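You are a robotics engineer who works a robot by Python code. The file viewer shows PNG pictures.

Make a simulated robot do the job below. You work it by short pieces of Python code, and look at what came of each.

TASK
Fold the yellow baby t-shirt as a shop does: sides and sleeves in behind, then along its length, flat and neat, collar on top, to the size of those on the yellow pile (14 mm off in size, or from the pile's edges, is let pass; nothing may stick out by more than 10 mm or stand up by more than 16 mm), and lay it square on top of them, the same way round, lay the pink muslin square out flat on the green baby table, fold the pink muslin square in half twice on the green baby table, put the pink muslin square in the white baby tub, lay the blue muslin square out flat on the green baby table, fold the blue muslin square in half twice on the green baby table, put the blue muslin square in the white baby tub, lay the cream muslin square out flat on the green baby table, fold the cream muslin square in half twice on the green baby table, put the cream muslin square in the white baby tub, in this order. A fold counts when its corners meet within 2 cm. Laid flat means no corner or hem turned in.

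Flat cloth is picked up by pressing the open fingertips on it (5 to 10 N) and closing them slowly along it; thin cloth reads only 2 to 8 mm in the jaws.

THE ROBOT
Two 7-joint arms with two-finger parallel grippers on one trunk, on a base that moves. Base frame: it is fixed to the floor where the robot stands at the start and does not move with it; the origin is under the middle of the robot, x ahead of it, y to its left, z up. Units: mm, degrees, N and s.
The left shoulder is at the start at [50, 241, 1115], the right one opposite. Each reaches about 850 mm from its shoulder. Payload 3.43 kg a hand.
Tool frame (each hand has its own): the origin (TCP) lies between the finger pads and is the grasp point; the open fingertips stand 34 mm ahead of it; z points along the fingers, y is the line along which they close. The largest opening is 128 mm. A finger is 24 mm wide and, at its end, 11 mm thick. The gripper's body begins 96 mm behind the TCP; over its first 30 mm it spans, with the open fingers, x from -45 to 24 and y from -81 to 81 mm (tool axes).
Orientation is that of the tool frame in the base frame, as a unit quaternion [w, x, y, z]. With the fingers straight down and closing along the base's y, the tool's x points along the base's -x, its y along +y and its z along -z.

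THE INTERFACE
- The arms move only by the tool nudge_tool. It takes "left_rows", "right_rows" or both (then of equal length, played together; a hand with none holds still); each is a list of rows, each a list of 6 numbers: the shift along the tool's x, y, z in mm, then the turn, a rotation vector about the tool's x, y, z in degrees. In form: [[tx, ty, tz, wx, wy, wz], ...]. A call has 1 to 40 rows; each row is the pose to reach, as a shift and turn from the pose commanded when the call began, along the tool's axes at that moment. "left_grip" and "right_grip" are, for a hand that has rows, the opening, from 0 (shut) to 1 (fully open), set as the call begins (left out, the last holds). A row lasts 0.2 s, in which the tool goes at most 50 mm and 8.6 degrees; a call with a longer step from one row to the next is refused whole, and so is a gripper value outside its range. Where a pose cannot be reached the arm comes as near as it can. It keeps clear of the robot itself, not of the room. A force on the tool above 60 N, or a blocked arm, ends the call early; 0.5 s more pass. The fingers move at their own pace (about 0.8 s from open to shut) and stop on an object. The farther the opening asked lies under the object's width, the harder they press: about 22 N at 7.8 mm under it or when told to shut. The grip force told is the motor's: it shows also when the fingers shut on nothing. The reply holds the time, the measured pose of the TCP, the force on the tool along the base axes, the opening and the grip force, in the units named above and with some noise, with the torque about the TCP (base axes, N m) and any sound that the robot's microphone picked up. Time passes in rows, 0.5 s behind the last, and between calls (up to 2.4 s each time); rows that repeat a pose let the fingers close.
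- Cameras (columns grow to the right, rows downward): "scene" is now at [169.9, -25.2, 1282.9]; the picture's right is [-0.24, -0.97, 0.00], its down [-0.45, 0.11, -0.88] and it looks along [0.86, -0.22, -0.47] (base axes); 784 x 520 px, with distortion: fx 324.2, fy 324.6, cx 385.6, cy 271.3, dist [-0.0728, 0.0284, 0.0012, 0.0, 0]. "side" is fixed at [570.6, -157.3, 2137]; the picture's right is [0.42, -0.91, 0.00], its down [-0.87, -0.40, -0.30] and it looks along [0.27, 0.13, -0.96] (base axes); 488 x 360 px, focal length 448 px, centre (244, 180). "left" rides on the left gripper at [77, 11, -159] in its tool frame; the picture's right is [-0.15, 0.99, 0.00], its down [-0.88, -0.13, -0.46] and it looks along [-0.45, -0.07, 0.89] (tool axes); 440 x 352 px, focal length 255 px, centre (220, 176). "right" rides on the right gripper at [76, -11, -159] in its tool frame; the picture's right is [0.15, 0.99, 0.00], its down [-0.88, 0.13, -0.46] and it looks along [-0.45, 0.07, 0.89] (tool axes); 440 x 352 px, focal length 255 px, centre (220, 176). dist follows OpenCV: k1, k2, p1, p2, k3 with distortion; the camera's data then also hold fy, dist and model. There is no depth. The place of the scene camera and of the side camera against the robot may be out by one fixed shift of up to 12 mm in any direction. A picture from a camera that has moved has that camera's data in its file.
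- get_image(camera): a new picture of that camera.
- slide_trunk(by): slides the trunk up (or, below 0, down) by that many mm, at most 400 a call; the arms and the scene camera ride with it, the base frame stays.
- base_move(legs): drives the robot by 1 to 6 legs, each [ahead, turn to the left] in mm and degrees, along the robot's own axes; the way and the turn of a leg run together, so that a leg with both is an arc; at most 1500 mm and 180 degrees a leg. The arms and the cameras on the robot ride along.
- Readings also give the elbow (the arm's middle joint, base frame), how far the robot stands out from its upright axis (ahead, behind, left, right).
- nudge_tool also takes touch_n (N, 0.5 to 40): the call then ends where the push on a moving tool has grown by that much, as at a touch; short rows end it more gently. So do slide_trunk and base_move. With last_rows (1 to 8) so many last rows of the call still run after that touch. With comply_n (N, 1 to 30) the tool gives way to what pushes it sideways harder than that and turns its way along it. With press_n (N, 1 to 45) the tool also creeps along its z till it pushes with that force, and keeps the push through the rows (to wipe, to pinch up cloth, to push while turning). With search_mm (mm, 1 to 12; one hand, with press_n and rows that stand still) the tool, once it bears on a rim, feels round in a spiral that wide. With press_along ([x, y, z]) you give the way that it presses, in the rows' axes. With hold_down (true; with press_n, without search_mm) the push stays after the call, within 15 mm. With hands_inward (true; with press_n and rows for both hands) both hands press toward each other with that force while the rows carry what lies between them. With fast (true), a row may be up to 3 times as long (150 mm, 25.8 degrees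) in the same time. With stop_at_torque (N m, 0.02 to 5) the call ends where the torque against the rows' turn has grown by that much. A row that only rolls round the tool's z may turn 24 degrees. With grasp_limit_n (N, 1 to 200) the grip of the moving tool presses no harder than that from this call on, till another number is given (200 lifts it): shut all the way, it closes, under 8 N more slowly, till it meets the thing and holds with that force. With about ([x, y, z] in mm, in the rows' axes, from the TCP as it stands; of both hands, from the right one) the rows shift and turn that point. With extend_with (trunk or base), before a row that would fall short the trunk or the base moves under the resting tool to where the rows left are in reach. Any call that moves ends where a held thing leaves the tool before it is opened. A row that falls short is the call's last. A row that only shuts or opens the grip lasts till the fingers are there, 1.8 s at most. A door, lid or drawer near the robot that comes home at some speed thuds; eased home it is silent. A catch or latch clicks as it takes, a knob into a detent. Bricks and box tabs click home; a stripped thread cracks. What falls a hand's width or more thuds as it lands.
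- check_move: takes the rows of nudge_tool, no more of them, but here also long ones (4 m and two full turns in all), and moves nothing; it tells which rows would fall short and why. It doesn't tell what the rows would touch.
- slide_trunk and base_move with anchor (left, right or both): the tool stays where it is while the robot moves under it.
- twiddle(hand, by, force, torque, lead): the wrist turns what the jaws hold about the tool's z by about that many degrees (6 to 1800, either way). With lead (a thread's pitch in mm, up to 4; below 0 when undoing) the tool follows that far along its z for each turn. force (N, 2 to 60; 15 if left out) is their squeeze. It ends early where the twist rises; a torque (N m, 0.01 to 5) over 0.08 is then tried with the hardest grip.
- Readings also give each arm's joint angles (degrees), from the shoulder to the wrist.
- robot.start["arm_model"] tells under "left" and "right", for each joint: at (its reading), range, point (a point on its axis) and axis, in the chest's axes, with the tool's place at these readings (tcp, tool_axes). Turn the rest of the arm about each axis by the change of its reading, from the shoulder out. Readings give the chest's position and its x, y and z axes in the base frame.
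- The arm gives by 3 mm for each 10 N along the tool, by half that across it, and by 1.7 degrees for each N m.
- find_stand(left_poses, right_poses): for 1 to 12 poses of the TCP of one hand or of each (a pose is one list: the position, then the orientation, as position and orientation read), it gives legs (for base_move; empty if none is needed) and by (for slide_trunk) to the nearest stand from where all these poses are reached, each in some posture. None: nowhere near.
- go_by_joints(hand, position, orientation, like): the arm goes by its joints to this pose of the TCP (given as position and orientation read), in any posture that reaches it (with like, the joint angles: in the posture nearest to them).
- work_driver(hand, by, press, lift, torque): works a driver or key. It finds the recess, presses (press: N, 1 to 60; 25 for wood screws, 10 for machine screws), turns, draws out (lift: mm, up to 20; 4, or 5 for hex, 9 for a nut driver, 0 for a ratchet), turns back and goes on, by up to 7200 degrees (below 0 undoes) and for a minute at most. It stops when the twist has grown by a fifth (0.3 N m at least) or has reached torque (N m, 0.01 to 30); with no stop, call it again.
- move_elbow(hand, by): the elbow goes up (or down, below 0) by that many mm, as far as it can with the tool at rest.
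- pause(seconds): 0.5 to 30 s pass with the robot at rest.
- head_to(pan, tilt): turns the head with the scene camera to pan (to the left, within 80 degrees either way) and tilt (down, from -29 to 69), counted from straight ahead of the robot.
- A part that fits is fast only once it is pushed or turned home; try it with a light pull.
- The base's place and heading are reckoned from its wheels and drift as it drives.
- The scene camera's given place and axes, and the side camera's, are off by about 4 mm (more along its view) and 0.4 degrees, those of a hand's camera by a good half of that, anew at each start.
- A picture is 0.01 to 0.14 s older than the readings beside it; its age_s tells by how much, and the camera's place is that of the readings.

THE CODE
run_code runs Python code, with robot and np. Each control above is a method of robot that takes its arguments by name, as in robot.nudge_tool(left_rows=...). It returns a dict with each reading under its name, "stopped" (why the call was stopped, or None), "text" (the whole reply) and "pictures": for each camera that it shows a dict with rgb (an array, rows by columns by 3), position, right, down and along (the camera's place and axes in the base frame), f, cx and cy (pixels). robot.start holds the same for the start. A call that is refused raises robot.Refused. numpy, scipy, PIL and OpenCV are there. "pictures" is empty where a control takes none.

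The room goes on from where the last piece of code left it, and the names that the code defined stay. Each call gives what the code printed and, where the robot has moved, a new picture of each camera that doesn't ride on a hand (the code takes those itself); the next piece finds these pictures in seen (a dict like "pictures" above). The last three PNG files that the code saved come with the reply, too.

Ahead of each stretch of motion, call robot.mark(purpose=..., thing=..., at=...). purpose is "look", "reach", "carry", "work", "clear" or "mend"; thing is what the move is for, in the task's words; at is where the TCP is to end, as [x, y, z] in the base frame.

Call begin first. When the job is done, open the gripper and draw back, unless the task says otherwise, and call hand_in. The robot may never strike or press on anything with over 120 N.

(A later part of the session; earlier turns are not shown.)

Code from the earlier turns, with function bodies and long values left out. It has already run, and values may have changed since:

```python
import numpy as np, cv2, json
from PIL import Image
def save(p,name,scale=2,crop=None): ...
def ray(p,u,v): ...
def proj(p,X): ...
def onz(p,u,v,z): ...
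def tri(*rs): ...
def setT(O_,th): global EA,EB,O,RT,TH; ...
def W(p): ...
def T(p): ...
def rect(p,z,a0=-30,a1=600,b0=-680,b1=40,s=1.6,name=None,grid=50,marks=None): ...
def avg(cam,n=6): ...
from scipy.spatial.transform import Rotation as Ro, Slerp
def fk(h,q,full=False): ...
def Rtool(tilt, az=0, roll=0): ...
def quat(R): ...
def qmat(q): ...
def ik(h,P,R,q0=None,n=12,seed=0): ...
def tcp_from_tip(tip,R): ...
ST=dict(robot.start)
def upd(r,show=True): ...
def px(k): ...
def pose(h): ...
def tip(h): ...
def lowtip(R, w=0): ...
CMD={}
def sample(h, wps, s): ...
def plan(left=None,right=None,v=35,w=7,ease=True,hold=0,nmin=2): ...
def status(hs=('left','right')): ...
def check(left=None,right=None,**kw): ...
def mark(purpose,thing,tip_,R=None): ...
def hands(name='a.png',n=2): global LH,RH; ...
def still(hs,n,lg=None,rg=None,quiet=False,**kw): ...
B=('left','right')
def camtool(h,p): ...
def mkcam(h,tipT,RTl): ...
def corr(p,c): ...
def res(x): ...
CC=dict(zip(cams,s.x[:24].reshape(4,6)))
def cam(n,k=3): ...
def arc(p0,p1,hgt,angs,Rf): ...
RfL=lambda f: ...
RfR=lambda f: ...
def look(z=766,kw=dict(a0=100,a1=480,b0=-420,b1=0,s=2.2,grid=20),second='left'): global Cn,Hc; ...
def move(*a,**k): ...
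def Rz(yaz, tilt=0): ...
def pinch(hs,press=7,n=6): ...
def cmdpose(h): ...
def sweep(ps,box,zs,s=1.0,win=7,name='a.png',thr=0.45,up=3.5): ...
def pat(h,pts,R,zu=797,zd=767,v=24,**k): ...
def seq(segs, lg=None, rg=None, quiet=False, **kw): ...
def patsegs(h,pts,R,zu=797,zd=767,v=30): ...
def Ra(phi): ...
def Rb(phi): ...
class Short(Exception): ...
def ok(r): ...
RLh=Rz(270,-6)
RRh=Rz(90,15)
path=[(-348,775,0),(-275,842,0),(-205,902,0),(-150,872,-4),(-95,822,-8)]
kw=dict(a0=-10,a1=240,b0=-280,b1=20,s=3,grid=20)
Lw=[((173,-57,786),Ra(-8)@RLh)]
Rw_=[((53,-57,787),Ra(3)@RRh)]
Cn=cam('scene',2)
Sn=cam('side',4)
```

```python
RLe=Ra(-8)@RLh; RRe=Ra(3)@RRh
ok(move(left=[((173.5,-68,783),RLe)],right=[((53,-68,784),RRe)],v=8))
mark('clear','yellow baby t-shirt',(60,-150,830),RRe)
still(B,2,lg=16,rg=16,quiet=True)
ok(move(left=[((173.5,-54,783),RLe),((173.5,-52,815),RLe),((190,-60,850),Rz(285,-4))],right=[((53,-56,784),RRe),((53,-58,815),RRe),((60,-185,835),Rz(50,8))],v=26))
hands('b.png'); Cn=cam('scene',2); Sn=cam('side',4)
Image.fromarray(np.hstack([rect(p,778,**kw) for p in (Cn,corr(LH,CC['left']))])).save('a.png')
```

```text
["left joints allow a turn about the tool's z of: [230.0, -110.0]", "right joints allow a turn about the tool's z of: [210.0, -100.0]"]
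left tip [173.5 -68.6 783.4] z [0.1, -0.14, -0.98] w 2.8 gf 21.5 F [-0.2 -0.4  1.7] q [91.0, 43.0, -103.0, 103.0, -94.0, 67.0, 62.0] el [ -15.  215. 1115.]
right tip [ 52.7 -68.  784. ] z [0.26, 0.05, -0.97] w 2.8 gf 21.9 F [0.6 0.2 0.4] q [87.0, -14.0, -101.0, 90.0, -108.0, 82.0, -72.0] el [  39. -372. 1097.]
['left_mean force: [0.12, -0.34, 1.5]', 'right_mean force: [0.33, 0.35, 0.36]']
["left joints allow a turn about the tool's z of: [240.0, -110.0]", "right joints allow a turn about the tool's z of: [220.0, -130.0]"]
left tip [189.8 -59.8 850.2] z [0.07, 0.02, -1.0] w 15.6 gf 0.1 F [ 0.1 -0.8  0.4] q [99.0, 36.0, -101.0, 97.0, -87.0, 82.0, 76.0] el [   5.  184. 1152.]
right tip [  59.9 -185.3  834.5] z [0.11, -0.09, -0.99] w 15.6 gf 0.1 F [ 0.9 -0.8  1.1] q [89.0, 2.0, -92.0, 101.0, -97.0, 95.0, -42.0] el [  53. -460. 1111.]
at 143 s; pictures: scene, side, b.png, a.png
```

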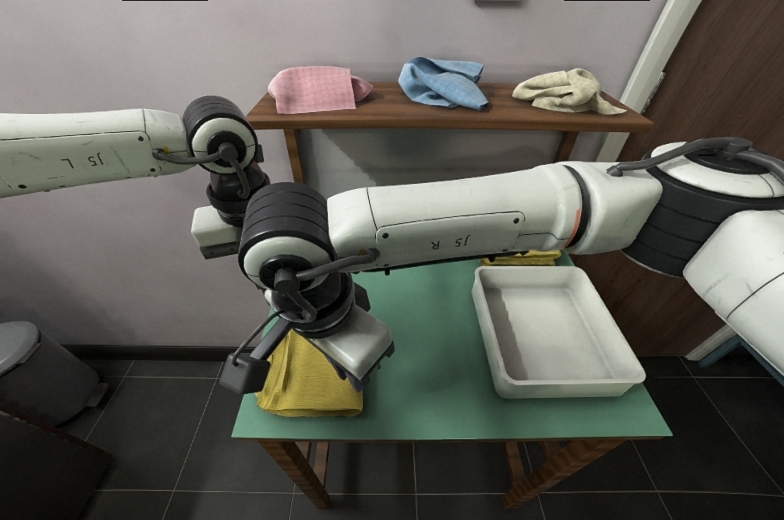

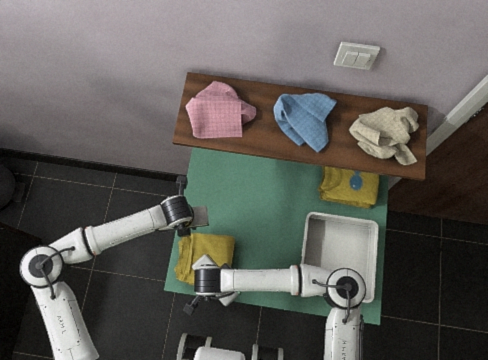

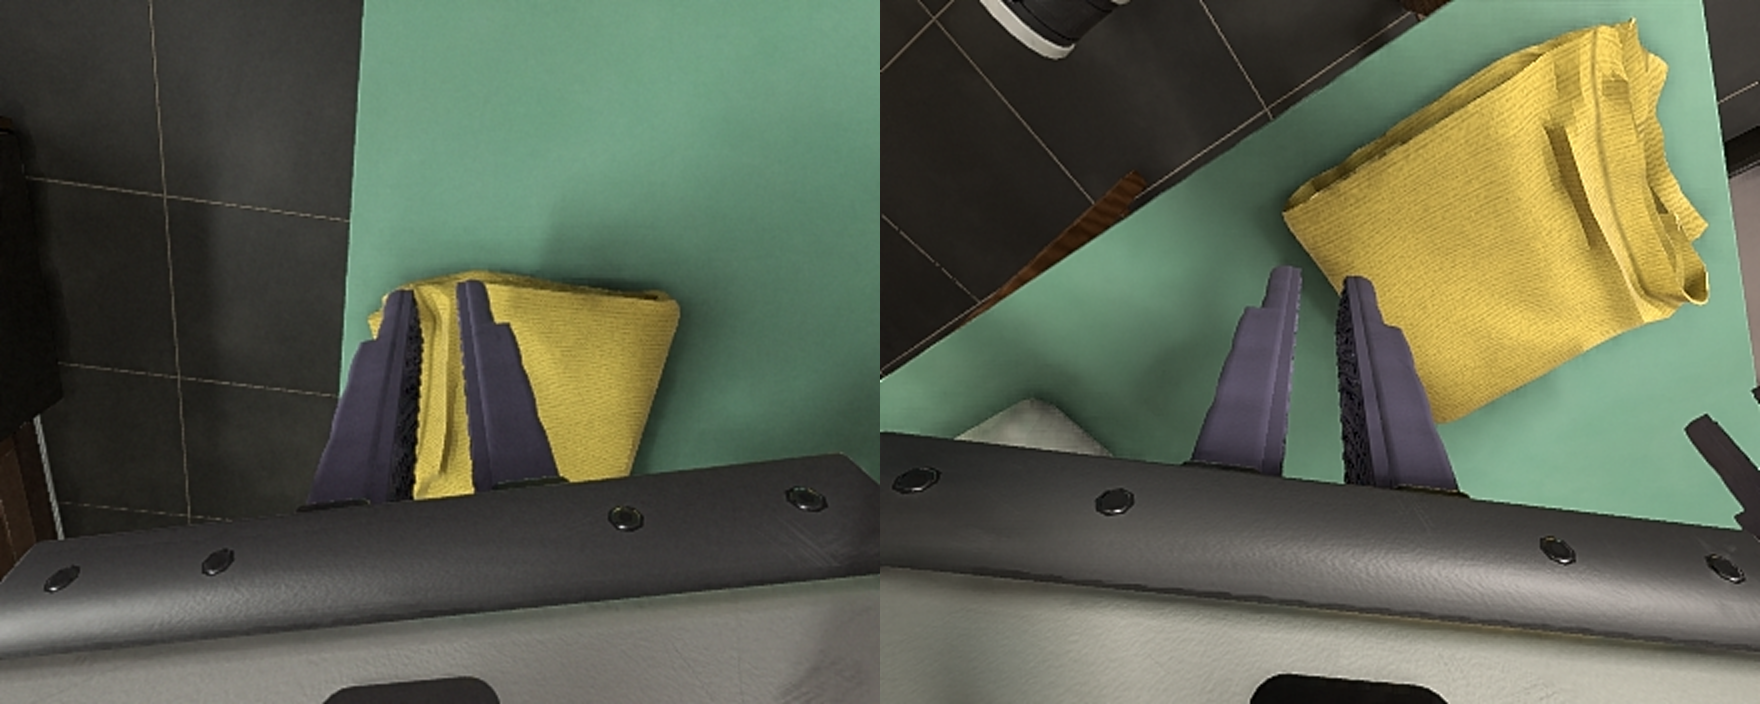

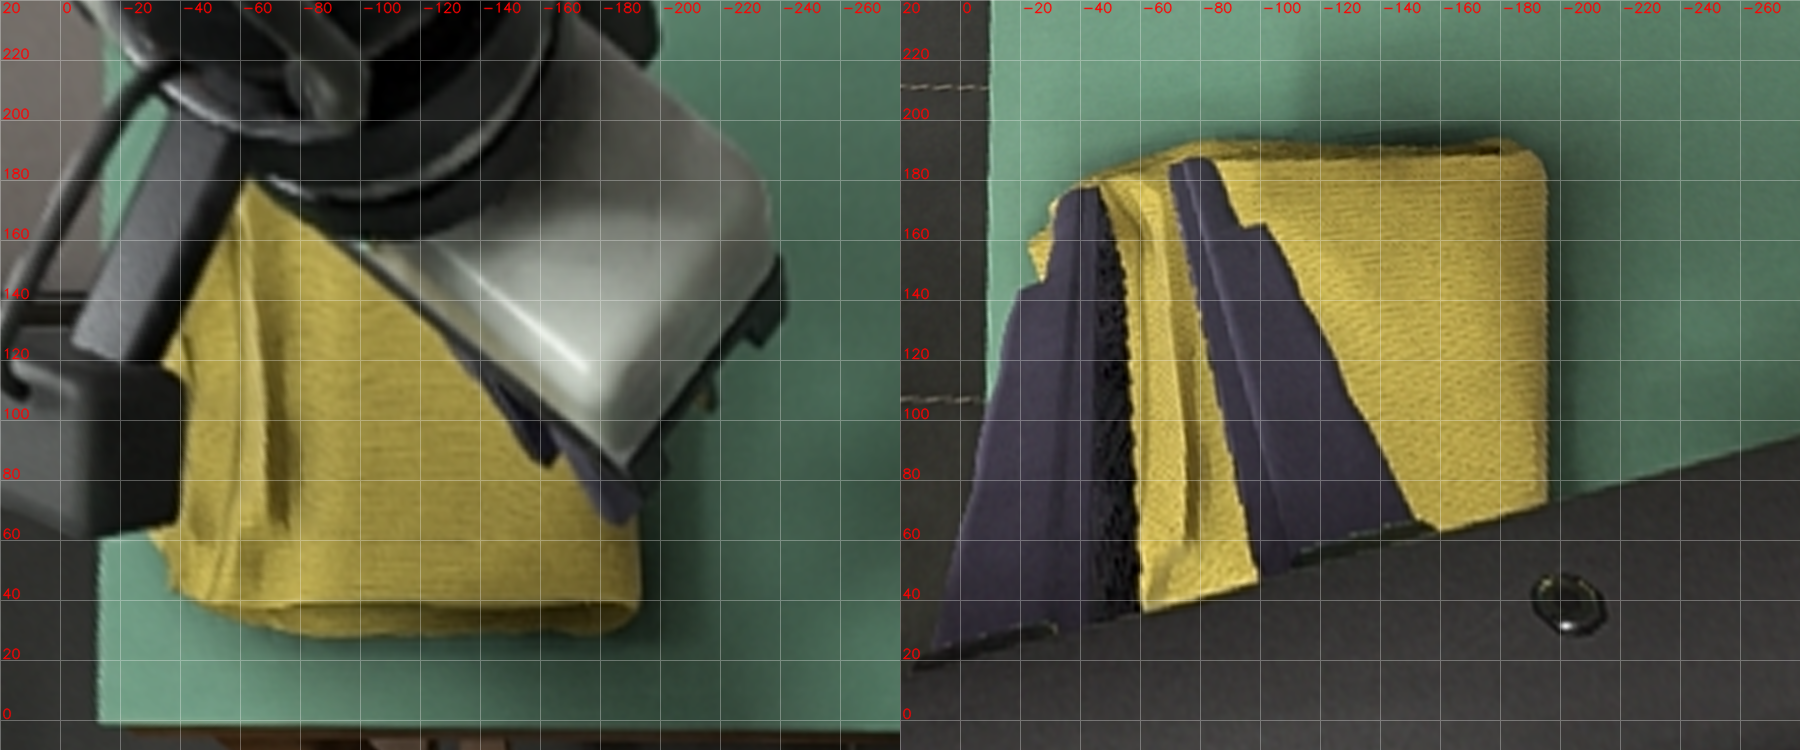

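```python
def ikT(h,tip_,R,base,hd,zc,q0,n=1):
    Hm=Ro.from_euler('z',hd,degrees=True).as_matrix()
    return ik(h,Hm.T@(tcp_from_tip(tip_,R)-np.array([base[0],base[1],zc])),Hm.T@R,q0=q0,n=n)
RLp=Rz(360,8); RRp=Rz(-180,8); print(RLp[:,2],RRp[:,2])
print(T(ST['chest position']))
for h,R,bb,db in (('left',RLp,-68,-408),('right',RRp,-178,-408)):
  for q0 in ([95,25,-110,90,-85,70,160 if h=='right' else 150],[60,20,-70,90,70,-90,-20]):
    q=q0; print(h)
    for tp,t,base,hd in [((182,bb,765),3,(-303,-227),0),((120,bb,980),40,(-303,-227),0),((300,bb+db+60,975),75,(-222,-277),-26),((490,bb+db,945),90,(-222,-277),-26),((420,bb+db,875),68,(-222,-277),-26),((356,bb+db,815),45,(-222,-277),-26)]:
        e,c,q=ikT(h,tp,Rb(t)@R,base,hd,1115,q); print('  ',tp,t,round(e,1),q.round(0))
```

```text
[-0.  -0.1 -1. ] [-0.   0.1 -1. ]
[-306.4 -223.6 1115.9]
left
   (182, -68, 765) 3 0.0 [ 80.  42. -92.  98. -96.  75. 146.]
   (120, -68, 980) 40 6.3 [  76.   51.  -55.  144. -114.  100.  169.]
   (300, -416, 975) 75 60.4 [  74.   24.  -76.  125. -164.  115.  172.]
   (490, -476, 945) 90 86.4 [  84.   18.  -94.   82. -164.   80.  172.]
   (420, -476, 875) 68 51.4 [  71.   18.  -80.   91. -164.   89.  172.]
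   (356, -476, 815) 45 14.2 [  57.   15.  -67.   94. -164.   95.  172.]
left
   (182, -68, 765) 3 0.0 [ 71.  41. -79.  98.  78. -82. -35.]
   (120, -68, 980) 40 6.3 [106.  58. -86. 144.  71. -83.  -4.]
   (300, -416, 975) 75 0.0 [ 114.    5. -125.  123.   41. -106.   52.]
   (490, -476, 945) 90 0.0 [ 71.  16. -95.  80. -18. -85.  13.]
   (420, -476, 875) 68 0.0 [ 54.  14. -70.  92. -13. -89.  -7.]
   (356, -476, 815) 45 0.0 [ 60.  15. -74.  95.  16. -94.   0.]
right
   (182, -178, 765) 3 0.0 [ 81.   8. -93.  78. -98.  76. 161.]
   (120, -178, 980) 40 23.1 [  71.    5.  -62.  123. -139.  115.  172.]
   (300, -526, 975) 75 0.0 [  30.   19.  -35.  121. -162.   57.  111.]
   (490, -586, 945) 90 0.0 [  46.    4.  -34.   62. -123.   12.   59.]
   (420, -586, 875) 68 0.0 [  44.   16.  -43.   82. -147.   38.  100.]
   (356, -586, 815) 45 0.0 [  63.   28.  -71.   85. -128.   50.  118.]
right
   (182, -178, 765) 3 0.0 [ 80.   8. -91.  78.  80. -77. -19.]
   (120, -178, 980) 40 0.0 [116.   9. -95. 122.  71. -83.  24.]
   (300, -526, 975) 75 0.0 [ 66.  41. -77. 121.   9. -47. -21.]
   (490, -586, 945) 90 0.0 [ 59.  14. -65.  62. -46.  -7.  12.]
   (420, -586, 875) 68 0.0 [ 65.  27. -78.  82.  26. -26. -41.]
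   (356, -586, 815) 45 0.0 [ 65.  28. -73.  85.  52. -49. -60.]
at 143 s; pictures: none, as the robot has not moved
```

```python
def chest():
    return T(ST['chest position']), RT.T@np.array(ST['chest axes']).T
HP=np.array([[x,y,34] for x in(-12,12) for y in(-25,25)]+[[x,y,z] for x in(-28,0,24) for y in(-81,-40,0,40,81) for z in(-96,-150)]+[[-47,y,z] for y in(-25,25) for z in(-96,-140)]+[[x,y,z] for x in(60,102) for y in(-28,28) for z in(-150,-195)]+[[0,0,-30],[0,0,-60]],float)
def armpts(h,q,ch=None):
    c,A=ch or chest(); P,R,pts=fk(h,q,True)
    hp=(P+HP@R.T)@A.T+c; j=pts@A.T+c
    cap=np.array([j[3]+(j[5]-j[3])*t for t in np.linspace(0,1,8)]+[j[5]+(j[6]-j[5])*t for t in(.7,1.4)]+[j[1]+(j[3]-j[1])*t for t in np.linspace(.3,1,5)])
    return np.vstack([hp,cap]),np.r_[np.zeros(len(hp)),np.full(len(cap),50.)]
def boxd(p,lo,hi): return np.linalg.norm(np.maximum(np.maximum(np.array(lo)-p,p-np.array(hi)),0),axis=1)
OBS={'shelf':((350,-648,1048),(560,-6,1072)),'musl':((375,-640,1070),(560,-20,1135)),'tub':((52,-620,762),(290,-392,827)),'table':((0,-648,700),(560,-6,762)),'wall':((555,-3000,0),(900,3000,3000))}
def clear(h,q,qo=None,ch=None):
    p,r=armpts(h,q,ch); out={k:float((boxd(p,*b)-r).min().round()) for k,b in OBS.items()}
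    o='left' if h=='right' else 'right'
    p2,r2=armpts(o,ST[o+'_joint angles'] if qo is None else qo,ch)
    out['other']=float((np.linalg.norm(p[:,None]-p2[None],axis=2)-r[:,None]-r2[None]).min().round()); return out
def simj(h,q1,qo=None):
    q0=np.array(ST[h+'_joint angles']); cs=[clear(h,q0+(q1-q0)*t,qo) for t in np.linspace(0,1,25)]
    print(h,np.round(q1),{k:min(c[k] for c in cs) for k in cs[0]})
c0=T(ST['chest position'])
for tp in [(150,-68,840),(110,-50,850),(70,-60,850)]:
    e,c,qL=ikT('left',tp,RLp,c0[:2],0,c0[2],[71,41,-79,98,78,-82,-35]); simj('left',qL)
e,c,qL=ikT('left',(150,-68,840),RLp,c0[:2],0,c0[2],[71,41,-79,98,78,-82,-35])
for tp in [(150,-178,840),(150,-260,850),(150,-330,870)]:
    e,c,qR=ikT('right',tp,RRp,c0[:2],0,c0[2],[80,8,-91,78,80,-77,-19]); simj('right',qR); simj('right',qR,qL)
```

```text
left [ 90.  44. -92. 103.  94. -81. -31.] {'shelf': 0.0, 'musl': 0.0, 'tub': 172.0, 'table': 76.0, 'wall': 171.0, 'other': 12.0}
left [ 92.  51. -93. 114.  95. -82. -28.] {'shelf': 0.0, 'musl': 27.0, 'tub': 177.0, 'table': 86.0, 'wall': 201.0, 'other': 11.0}
left [ 93.  53. -93. 122.  94. -81. -21.] {'shelf': 35.0, 'musl': 62.0, 'tub': 175.0, 'table': 86.0, 'wall': 240.0, 'other': -1.0}
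right [ 91.  10. -93.  85.  94. -79. -15.] {'shelf': 79.0, 'musl': 106.0, 'tub': 180.0, 'table': 69.0, 'wall': 263.0, 'other': -43.0}
right [ 91.  10. -93.  85.  94. -79. -15.] {'shelf': 79.0, 'musl': 106.0, 'tub': 180.0, 'table': 69.0, 'wall': 263.0, 'other': -39.0}
right [ 93.  24. -94.  96.  95. -80. -19.] {'shelf': 65.0, 'musl': 96.0, 'tub': 121.0, 'table': 69.0, 'wall': 252.0, 'other': -34.0}
right [ 93.  24. -94.  96.  95. -80. -19.] {'shelf': 65.0, 'musl': 96.0, 'tub': 121.0, 'table': 69.0, 'wall': 252.0, 'other': -40.0}
right [ 96.  36. -94. 101.  98. -82. -25.] {'shelf': 40.0, 'musl': 69.0, 'tub': 64.0, 'table': 70.0, 'wall': 233.0, 'other': -35.0}
right [ 96.  36. -94. 101.  98. -82. -25.] {'shelf': 40.0, 'musl': 69.0, 'tub': 64.0, 'table': 70.0, 'wall': 233.0, 'other': -30.0}
at 143 s; pictures: none, as the robot has not moved
```

```python
def chestat(base,hd,zc=1115): return np.array([base[0],base[1],zc]),Ro.from_euler('z',hd,degrees=True).as_matrix()
RLp=Rz(180,-13); RRp=Rz(-180,11); print(RLp[:,2],RRp[:,2])
for base,hd,zc in [((-222,-277),-26,1115),((-215,-330),-15,1115),((-230,-420),-8,1115)]:
  print(base,hd,zc); qL=[80,42,-92,98,-96,75,-34]; qR=[81,8,-93,78,-98,76,161]
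  for (a,db,z),t,bs,h_ in [((182,0,765),3,(-306,-224),0),((190,0,980),15,(-306,-224),0),((300,-340,975),70,base,hd),((490,-408,945),90,base,hd),((420,-408,875),68,base,hd),((356,-408,815),45,base,hd)]:
    e,c,qL=ikT('left',(a,-68+db,z),Rb(t)@RLp,bs,h_,zc,qL); e2,c,qR=ikT('right',(a,-178+db,z),Rb(t)@RRp,bs,h_,zc,qR)
    ch=chestat(bs,h_,zc); cl=clear('left',qL,qR,ch); cr=clear('right',qR,qL,ch)
    print('  ',a,z,round(e,1),qL.round(0),round(e2,1),qR.round(0),{k:min(cl[k],cr[k]) for k in('shelf','tub','other')})
```

```text
[-0.  -0.2 -1. ] [-0.   0.2 -1. ]
(-222, -277) -26 1115
   182 765 0.0 [ 78.  44. -90.  97. -94.  71. -38.] 0.0 [ 79.  11. -91.  80. -99.  74. 159.] {'shelf': 133.0, 'tub': 125.0, 'other': 44.0}
   190 980 0.0 [109.  49. -91. 107. -80.  80. -33.] 0.0 [112.  13. -95.  90. -81.  76. 166.] {'shelf': 122.0, 'tub': 248.0, 'other': 44.0}
   300 975 0.0 [ 123.    8. -129.  129. -137.   94.   55.] 0.1 [  64.   39.  -70.  120. -156.   48.  147.] {'shelf': 64.0, 'tub': 114.0, 'other': 44.0}
   490 945 0.0 [ 103.    3. -144.   85. -164.   81.   50.] 0.0 [ 54.  12. -54.  60. -97.   3.  54.] {'shelf': 22.0, 'tub': 40.0, 'other': 44.0}
   420 875 0.0 [  98.   12. -126.   96. -156.   79.   39.] 0.0 [  48.   20.  -49.   80. -138.   33.   99.] {'shelf': 53.0, 'tub': 18.0, 'other': 44.0}
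   356 815 0.0 [  92.   18. -113.   99. -141.   74.   29.] 0.0 [  65.   29.  -73.   84. -122.   46.  115.] {'shelf': 76.0, 'tub': 16.0, 'other': 44.0}
(-215, -330) -15 1115
   182 765 0.0 [ 78.  44. -90.  97. -94.  71. -38.] 0.0 [ 79.  11. -91.  80. -99.  74. 159.] {'shelf': 133.0, 'tub': 125.0, 'other': 44.0}
   190 980 0.0 [109.  49. -91. 107. -80.  80. -33.] 0.0 [112.  13. -95.  90. -81.  76. 166.] {'shelf': 122.0, 'tub': 248.0, 'other': 44.0}
   300 975 0.0 [ 119.   10. -125.  131. -146.   93.   49.] 1.6 [  39.   36.  -46.  132. -164.   67.  136.] {'shelf': 64.0, 'tub': 115.0, 'other': 45.0}
   490 945 1.9 [ 105.   -6. -147.   83. -164.   76.   55.] 0.0 [  31.    3.  -14.   81. -140.   23.   62.] {'shelf': 21.0, 'tub': 16.0, 'other': 42.0}
   420 875 0.0 [  97.    7. -125.   96. -160.   75.   37.] 0.0 [  29.   18.  -26.   98. -154.   47.   98.] {'shelf': 53.0, 'tub': 18.0, 'other': 44.0}
   356 815 0.0 [  91.   13. -113.   99. -142.   70.   25.] 0.0 [  43.   34.  -48.  101. -140.   62.  120.] {'shelf': 80.0, 'tub': 16.0, 'other': 44.0}
(-230, -420) -8 1115
   182 765 0.0 [ 78.  44. -90.  97. -94.  71. -38.] 0.0 [ 79.  11. -91.  80. -99.  74. 159.] {'shelf': 133.0, 'tub': 125.0, 'other': 44.0}
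   190 980 0.0 [109.  49. -91. 107. -80.  80. -33.] 0.0 [112.  13. -95.  90. -81.  76. 166.] {'shelf': 122.0, 'tub': 248.0, 'other': 44.0}
   300 975 0.0 [ 111.   28. -121.  137. -162.   88.   33.] 12.9 [  77.   37.  -84.  131. -164.   77.  172.] {'shelf': 61.0, 'tub': 116.0, 'other': 43.0}
   490 945 22.9 [ 108.   -4. -147.   86. -164.   71.   54.] 0.0 [  25.   -9.   -6.   87. -158.   25.   64.] {'shelf': 12.0, 'tub': 9.0, 'other': 21.0}
   420 875 0.0 [ 104.   10. -134.  101. -164.   66.   44.] 11.0 [  27.   15.  -27.  102. -164.   51.  106.] {'shelf': 51.0, 'tub': 18.0, 'other': 54.0}
   356 815 0.0 [  97.   19. -119.  104. -144.   60.   24.] 0.0 [  40.   29.  -47.  106. -152.   69.  131.] {'shelf': 80.0, 'tub': 16.0, 'other': 44.0}
at 143 s; pictures: none, as the robot has not moved
```

```python
HP=np.array([[x,y,34] for x in(-12,12) for y in(-20,20)]+[[x,y,z] for x in(-28,0,24) for y in(-67,-33,0,33,67) for z in(-96,-150)]+[[-47,y,z] for y in(-25,25) for z in(-96,-140)]+[[x,y,z] for x in(60,102) for y in(-28,28) for z in(-150,-195)]+[[0,0,-30],[0,0,-60]],float)
R180=Rz(180,0)
mark('work','yellow baby t-shirt',(72,-178,768),R180)
Lw=[((180,-70,850),Rz(260,-3)),((130,-120,845),Rz(215,0)),((74,-177,812),R180)]
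Rw_=[((90,-290,870),Rz(10,0)),((150,-370,885),Rz(-45,3)),((182,-385,885),Rz(-110,5))]
check(left=Lw,right=Rw_,w=8)
ok(move(left=Lw,right=Rw_,lg=36,rg=32,w=8))
ok(seq(patsegs('left',[(74,-177,73,-179),(150,-177,150,-179),(74,-64,73,-58),(150,-64,150,-58)],R180,zu=808,zd=768)))
Cn=cam('scene',2); Lc=cam('left',2); Rc=cam('right',2); Sn=cam('side',4)
Image.fromarray(np.hstack([rect(p,775,**kw) for p in (Cn,Lc)])).save('a.png'); hands('b.png')
```

```text
23 rows: every row is in reach
["left joints allow a turn about the tool's z of: [160.0, -170.0]", "right joints allow a turn about the tool's z of: [100.0, -240.0]"]
left tip [  74.3 -177.6  813. ] z [0.0, -0.0, -1.0] w 35.6 gf 0.1 F [ 1.4 -0.2  2.1] q [94.0, 23.0, -100.0, 110.0, -90.0, 80.0, -3.0] el [  38.  118. 1132.]
right tip [ 181.9 -384.8  885.8] z [-0.08, 0.03, -1.0] w 31.6 gf 0.0 F [-0.5  1.1  1.8] q [90.0, 34.0, -83.0, 88.0, -85.0, 98.0, 74.0] el [  11. -621. 1120.]
t 155.5 rows 38
left tip [150.1 -58.2 807.9] z [0.0, -0.0, -1.0] w 35.6 gf 0.1 F [ 0.3 -0.9  0.9] q [94.0, 39.0, -102.0, 102.0, -89.0, 80.0, -27.0] el [  -2.  196. 1130.]
at 156 s; pictures: scene, side, a.png, b.png
```

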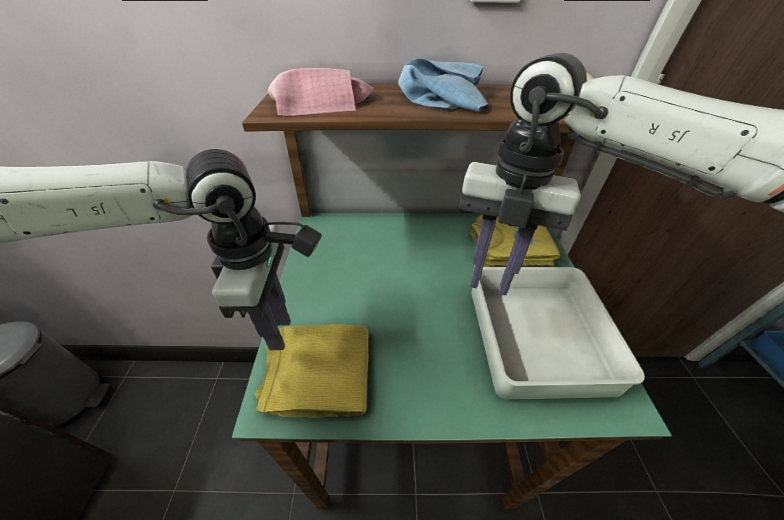

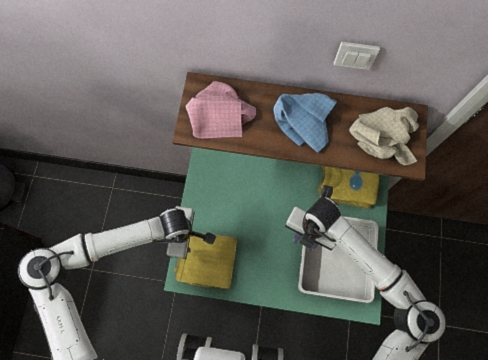

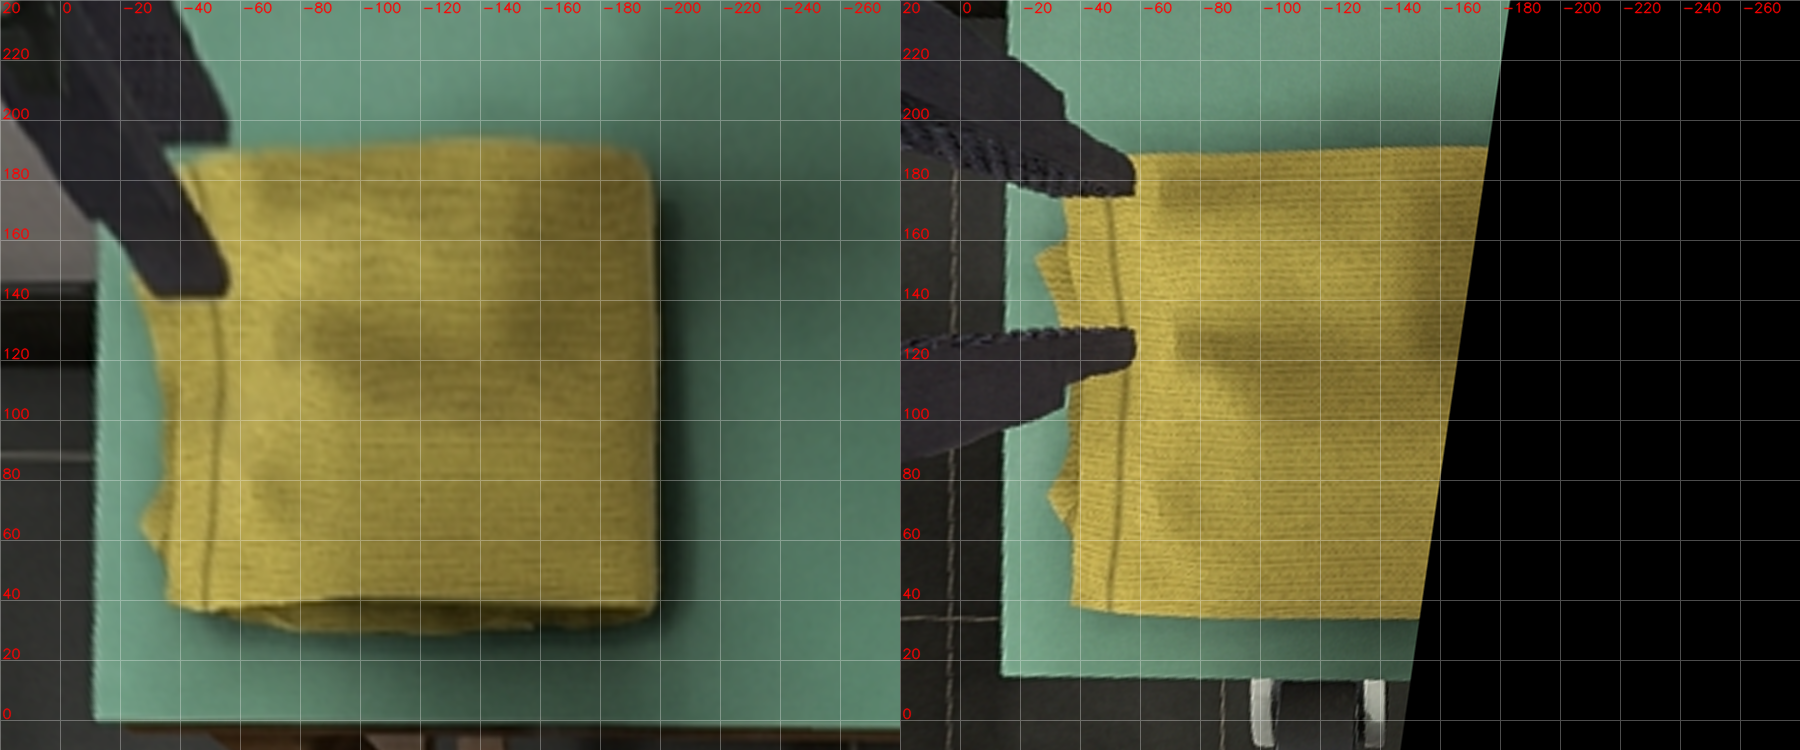

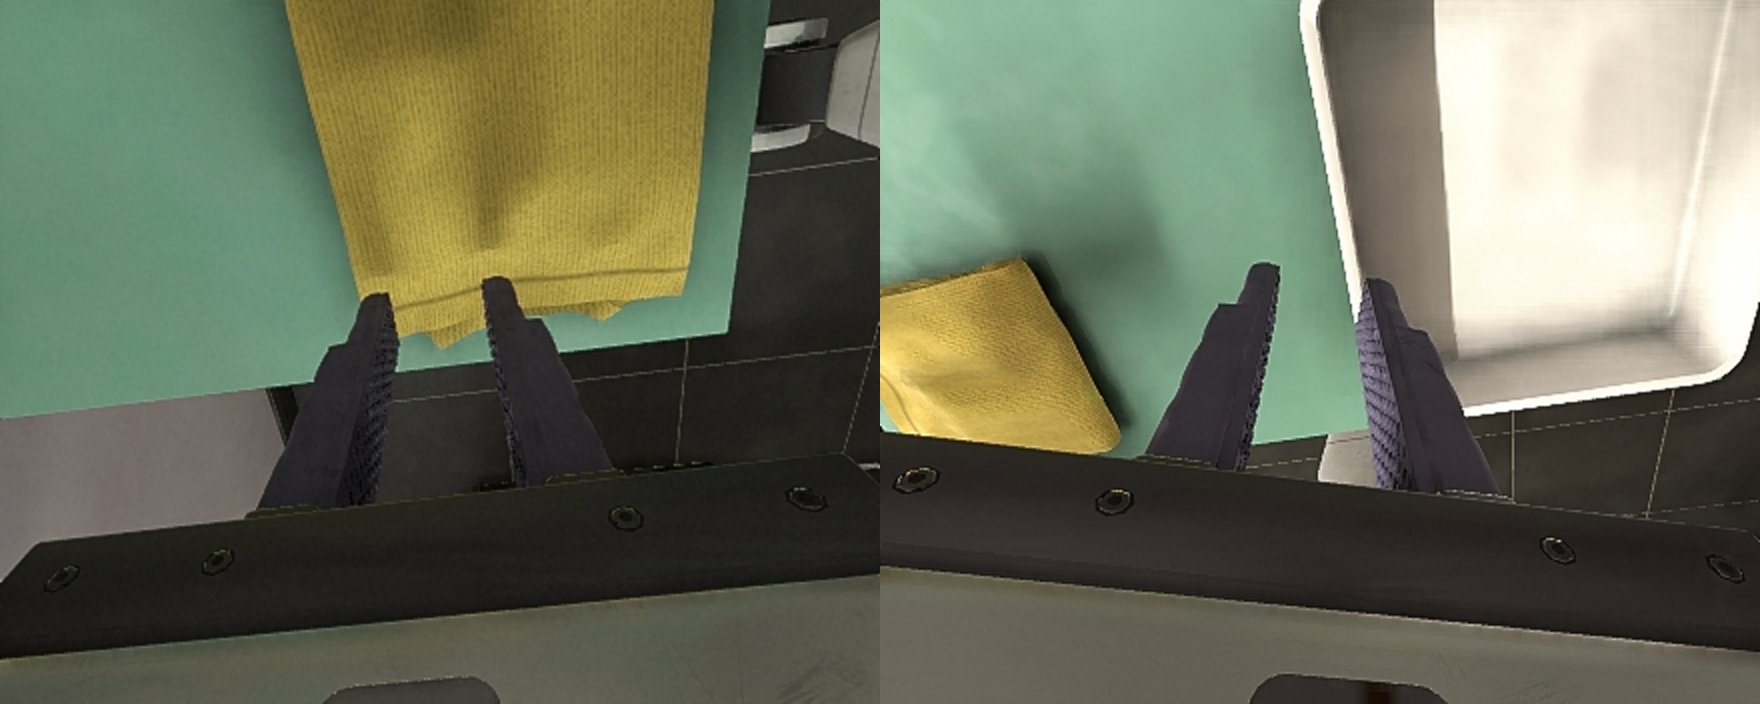

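```python
RLp=Rz(180,-12); RRp=Rz(-180,10)
RL1=Rb(-6)@RLp; RR1=Rb(-6)@RRp
mark('reach','yellow baby t-shirt',(184,-73,766),RL1)
Lw=[((180,-70,812),Rb(-4)@RLp),((184,-73,800),RL1)]; Rw_=[((184,-230,850),Rz(-165,9)),((184,-179,800),RR1)]
check(left=Lw,right=Rw_,w=8)
ok(move(left=Lw,right=Rw_,lg=25,rg=25,w=8))
Lc=cam('left',2); Rc=cam('right',2)
k3=dict(a0=130,a1=230,b0=-230,b1=-10,s=6,grid=10)
Image.fromarray(np.vstack([rect(p,770,**k3) for p in (Lc,Rc)])).save('a.png'); hands('b.png')
```

```text
12 rows: every row is in reach
["left joints allow a turn about the tool's z of: [130.0, -220.0]", "right joints allow a turn about the tool's z of: [20.0, -320.0]"]
left tip [184.1 -73.6 800.3] z [-0.1, -0.21, -0.97] w 24.6 gf 0.0 F [-1.  -0.5  1.3] q [88.0, 38.0, -97.0, 86.0, -78.0, 77.0, -43.0] el [  -0.  193. 1106.]
right tip [ 183.6 -178.3  799.8] z [-0.1, 0.17, -0.98] w 24.6 gf 0.1 F [-0.9 -0.   1.2] q [82.0, 6.0, -88.0, 67.0, -88.0, 83.0, 151.0] el [  50. -478. 1076.]
at 158 s; pictures: scene, side, a.png, b.png
```

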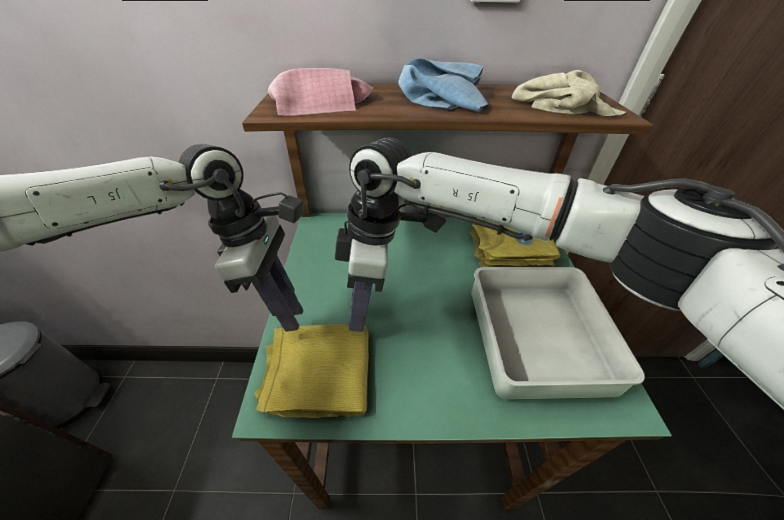

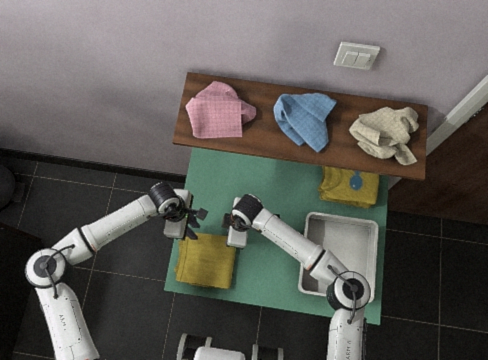

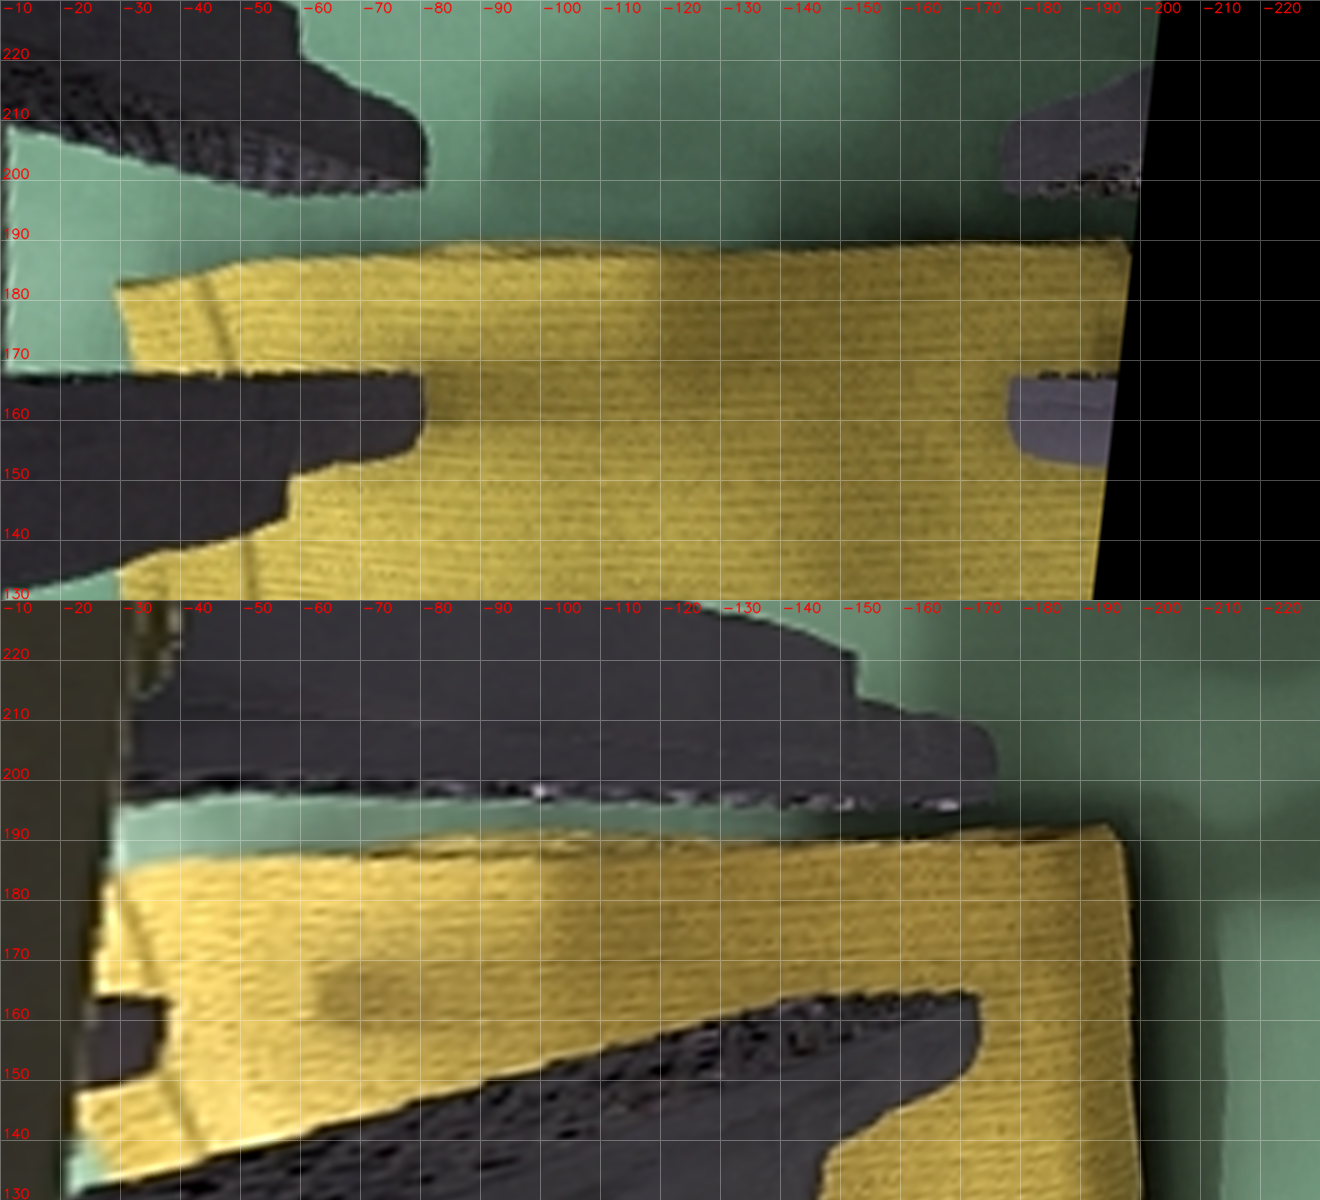

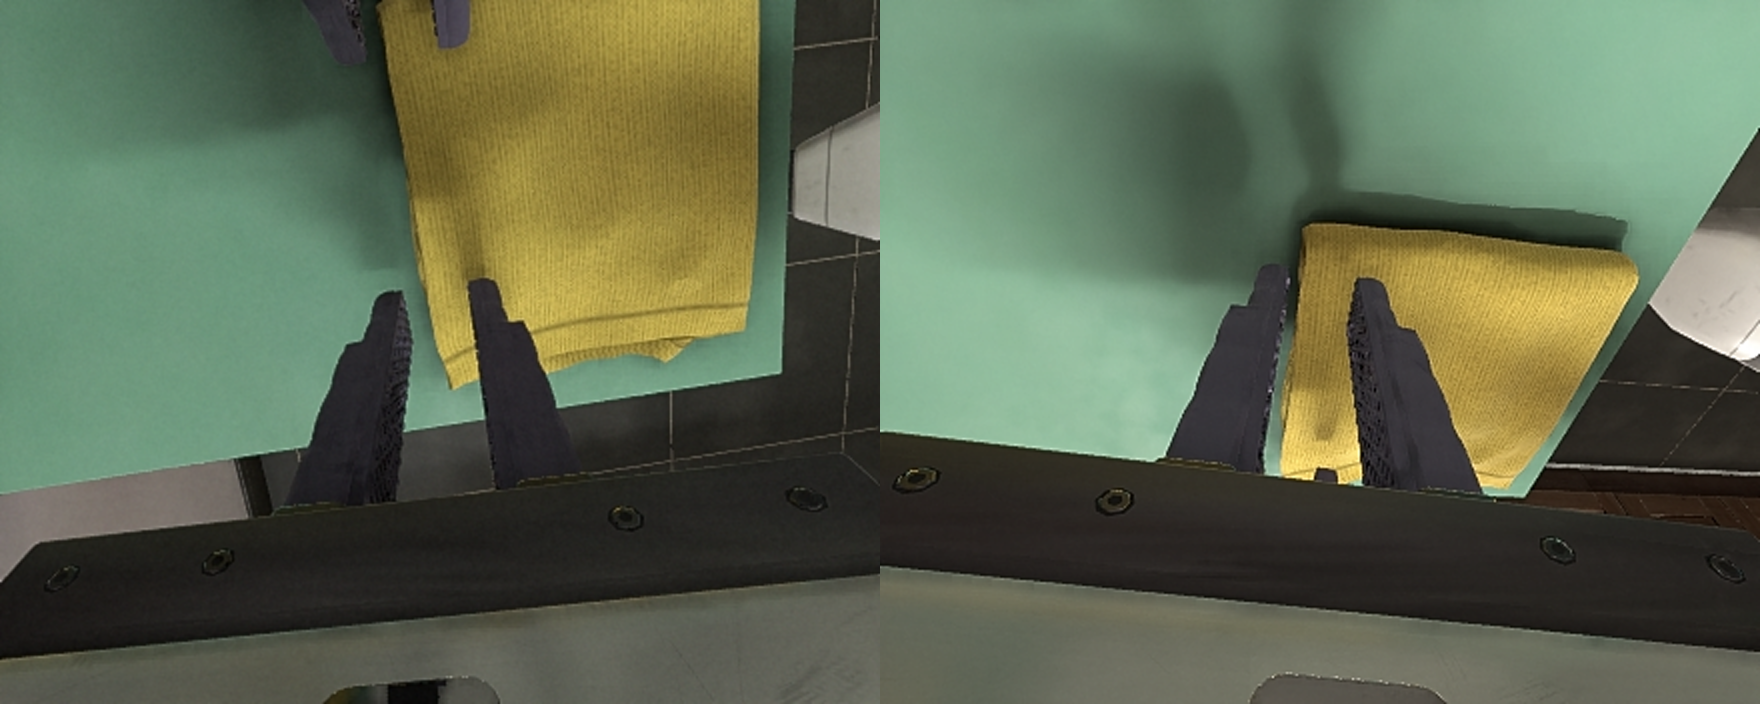

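```python
ok(move(left=[((181,-76,780),RL1),((181,-76,769),RL1)],right=[((183,-177,780),RR1),((183,-177,769),RR1)],v=14))
still(B,4,press_n=7)
def scoop(dirs,w_from,w_to,press=7,n=2):
    # close from w_from to w_to while the hand shifts so that one finger stays where it is
    a={}
    for h,d in dirs.items():
        p,R=pose(h); s=R.T@(np.array(d,float)*(w_from-w_to)/2)
        a[h+'_rows']=[[float(s[0]),float(s[1]),float(s[2]),0,0,0]]*n; a[h+'_grip']=float(w_to/128) if w_to>5 else 0.; CMD[h]=None
    r=upd(robot.nudge_tool(**a,press_n=press)); status(dirs.keys()); return r
D={'left':(-1,0,0),'right':(-1,0,0)}
scoop(D,25,14); scoop(D,14,4,n=4)
hands('b.png'); Cn=cam('scene',2); save(Cn,'a.png',8,(240,290,400,430))
```

```text
["left joints allow a turn about the tool's z of: [130.0, -220.0]", "right joints allow a turn about the tool's z of: [20.0, -320.0]"]
left tip [181.1 -76.5 769.6] z [-0.1, -0.21, -0.97] w 24.6 gf 0.4 F [-0.2 -0.7  2.8] q [85.0, 38.0, -98.0, 86.0, -80.0, 74.0, -43.0] el [   1.  190. 1092.]
right tip [ 182.7 -177.   769.5] z [-0.1, 0.17, -0.98] w 24.8 gf 0.5 F [-0.3 -0.3  2.3] q [79.0, 5.0, -89.0, 66.0, -90.0, 80.0, 150.0] el [  48. -474. 1061.]
['left_mean force: [-0.82, -0.76, 5.23]', 'right_mean force: [0.05, -0.56, 4.24]']
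t 160.7
left tip [181.2 -76.8 768. ] z [-0.1, -0.21, -0.97] w 24.8 gf 0.1 F [-1.2 -0.7  8. ] q [84.0, 37.0, -98.0, 86.0, -81.0, 74.0, -43.0] el [   2.  189. 1091.]
right tip [ 182.5 -176.6  767.4] z [-0.1, 0.17, -0.98] w 24.8 gf 0.1 F [ 0.2 -1.2  6.2] q [79.0, 5.0, -89.0, 66.0, -90.0, 80.0, 150.0] el [  47. -474. 1060.]
left tip [176.3 -77.3 768.6] z [-0.1, -0.21, -0.97] w 14.0 gf 0.1 F [ 0.  -1.   6.5] q [84.0, 38.0, -98.0, 87.0, -81.0, 74.0, -42.0] el [  -0.  192. 1091.]
right tip [ 177.5 -176.8  767.6] z [-0.1, 0.17, -0.98] w 14.2 gf 0.9 F [-1.1 -0.5  6.8] q [79.0, 6.0, -89.0, 67.0, -90.0, 80.0, 151.0] el [  47. -477. 1060.]
left tip [171.6 -78.4 769.2] z [-0.1, -0.21, -0.97] w 5.0 gf 2.3 F [ 2.5 -2.6  6.2] q [85.0, 39.0, -98.0, 89.0, -82.0, 73.0, -41.0] el [  -2.  195. 1092.]
right tip [ 174.5 -176.7  768.1] z [-0.1, 0.17, -0.98] w 6.2 gf 4.0 F [2.  0.3 7.1] q [79.0, 6.0, -90.0, 69.0, -90.0, 79.0, 152.0] el [  48. -480. 1060.]
at 162 s; pictures: scene, side, b.png, a.png
```

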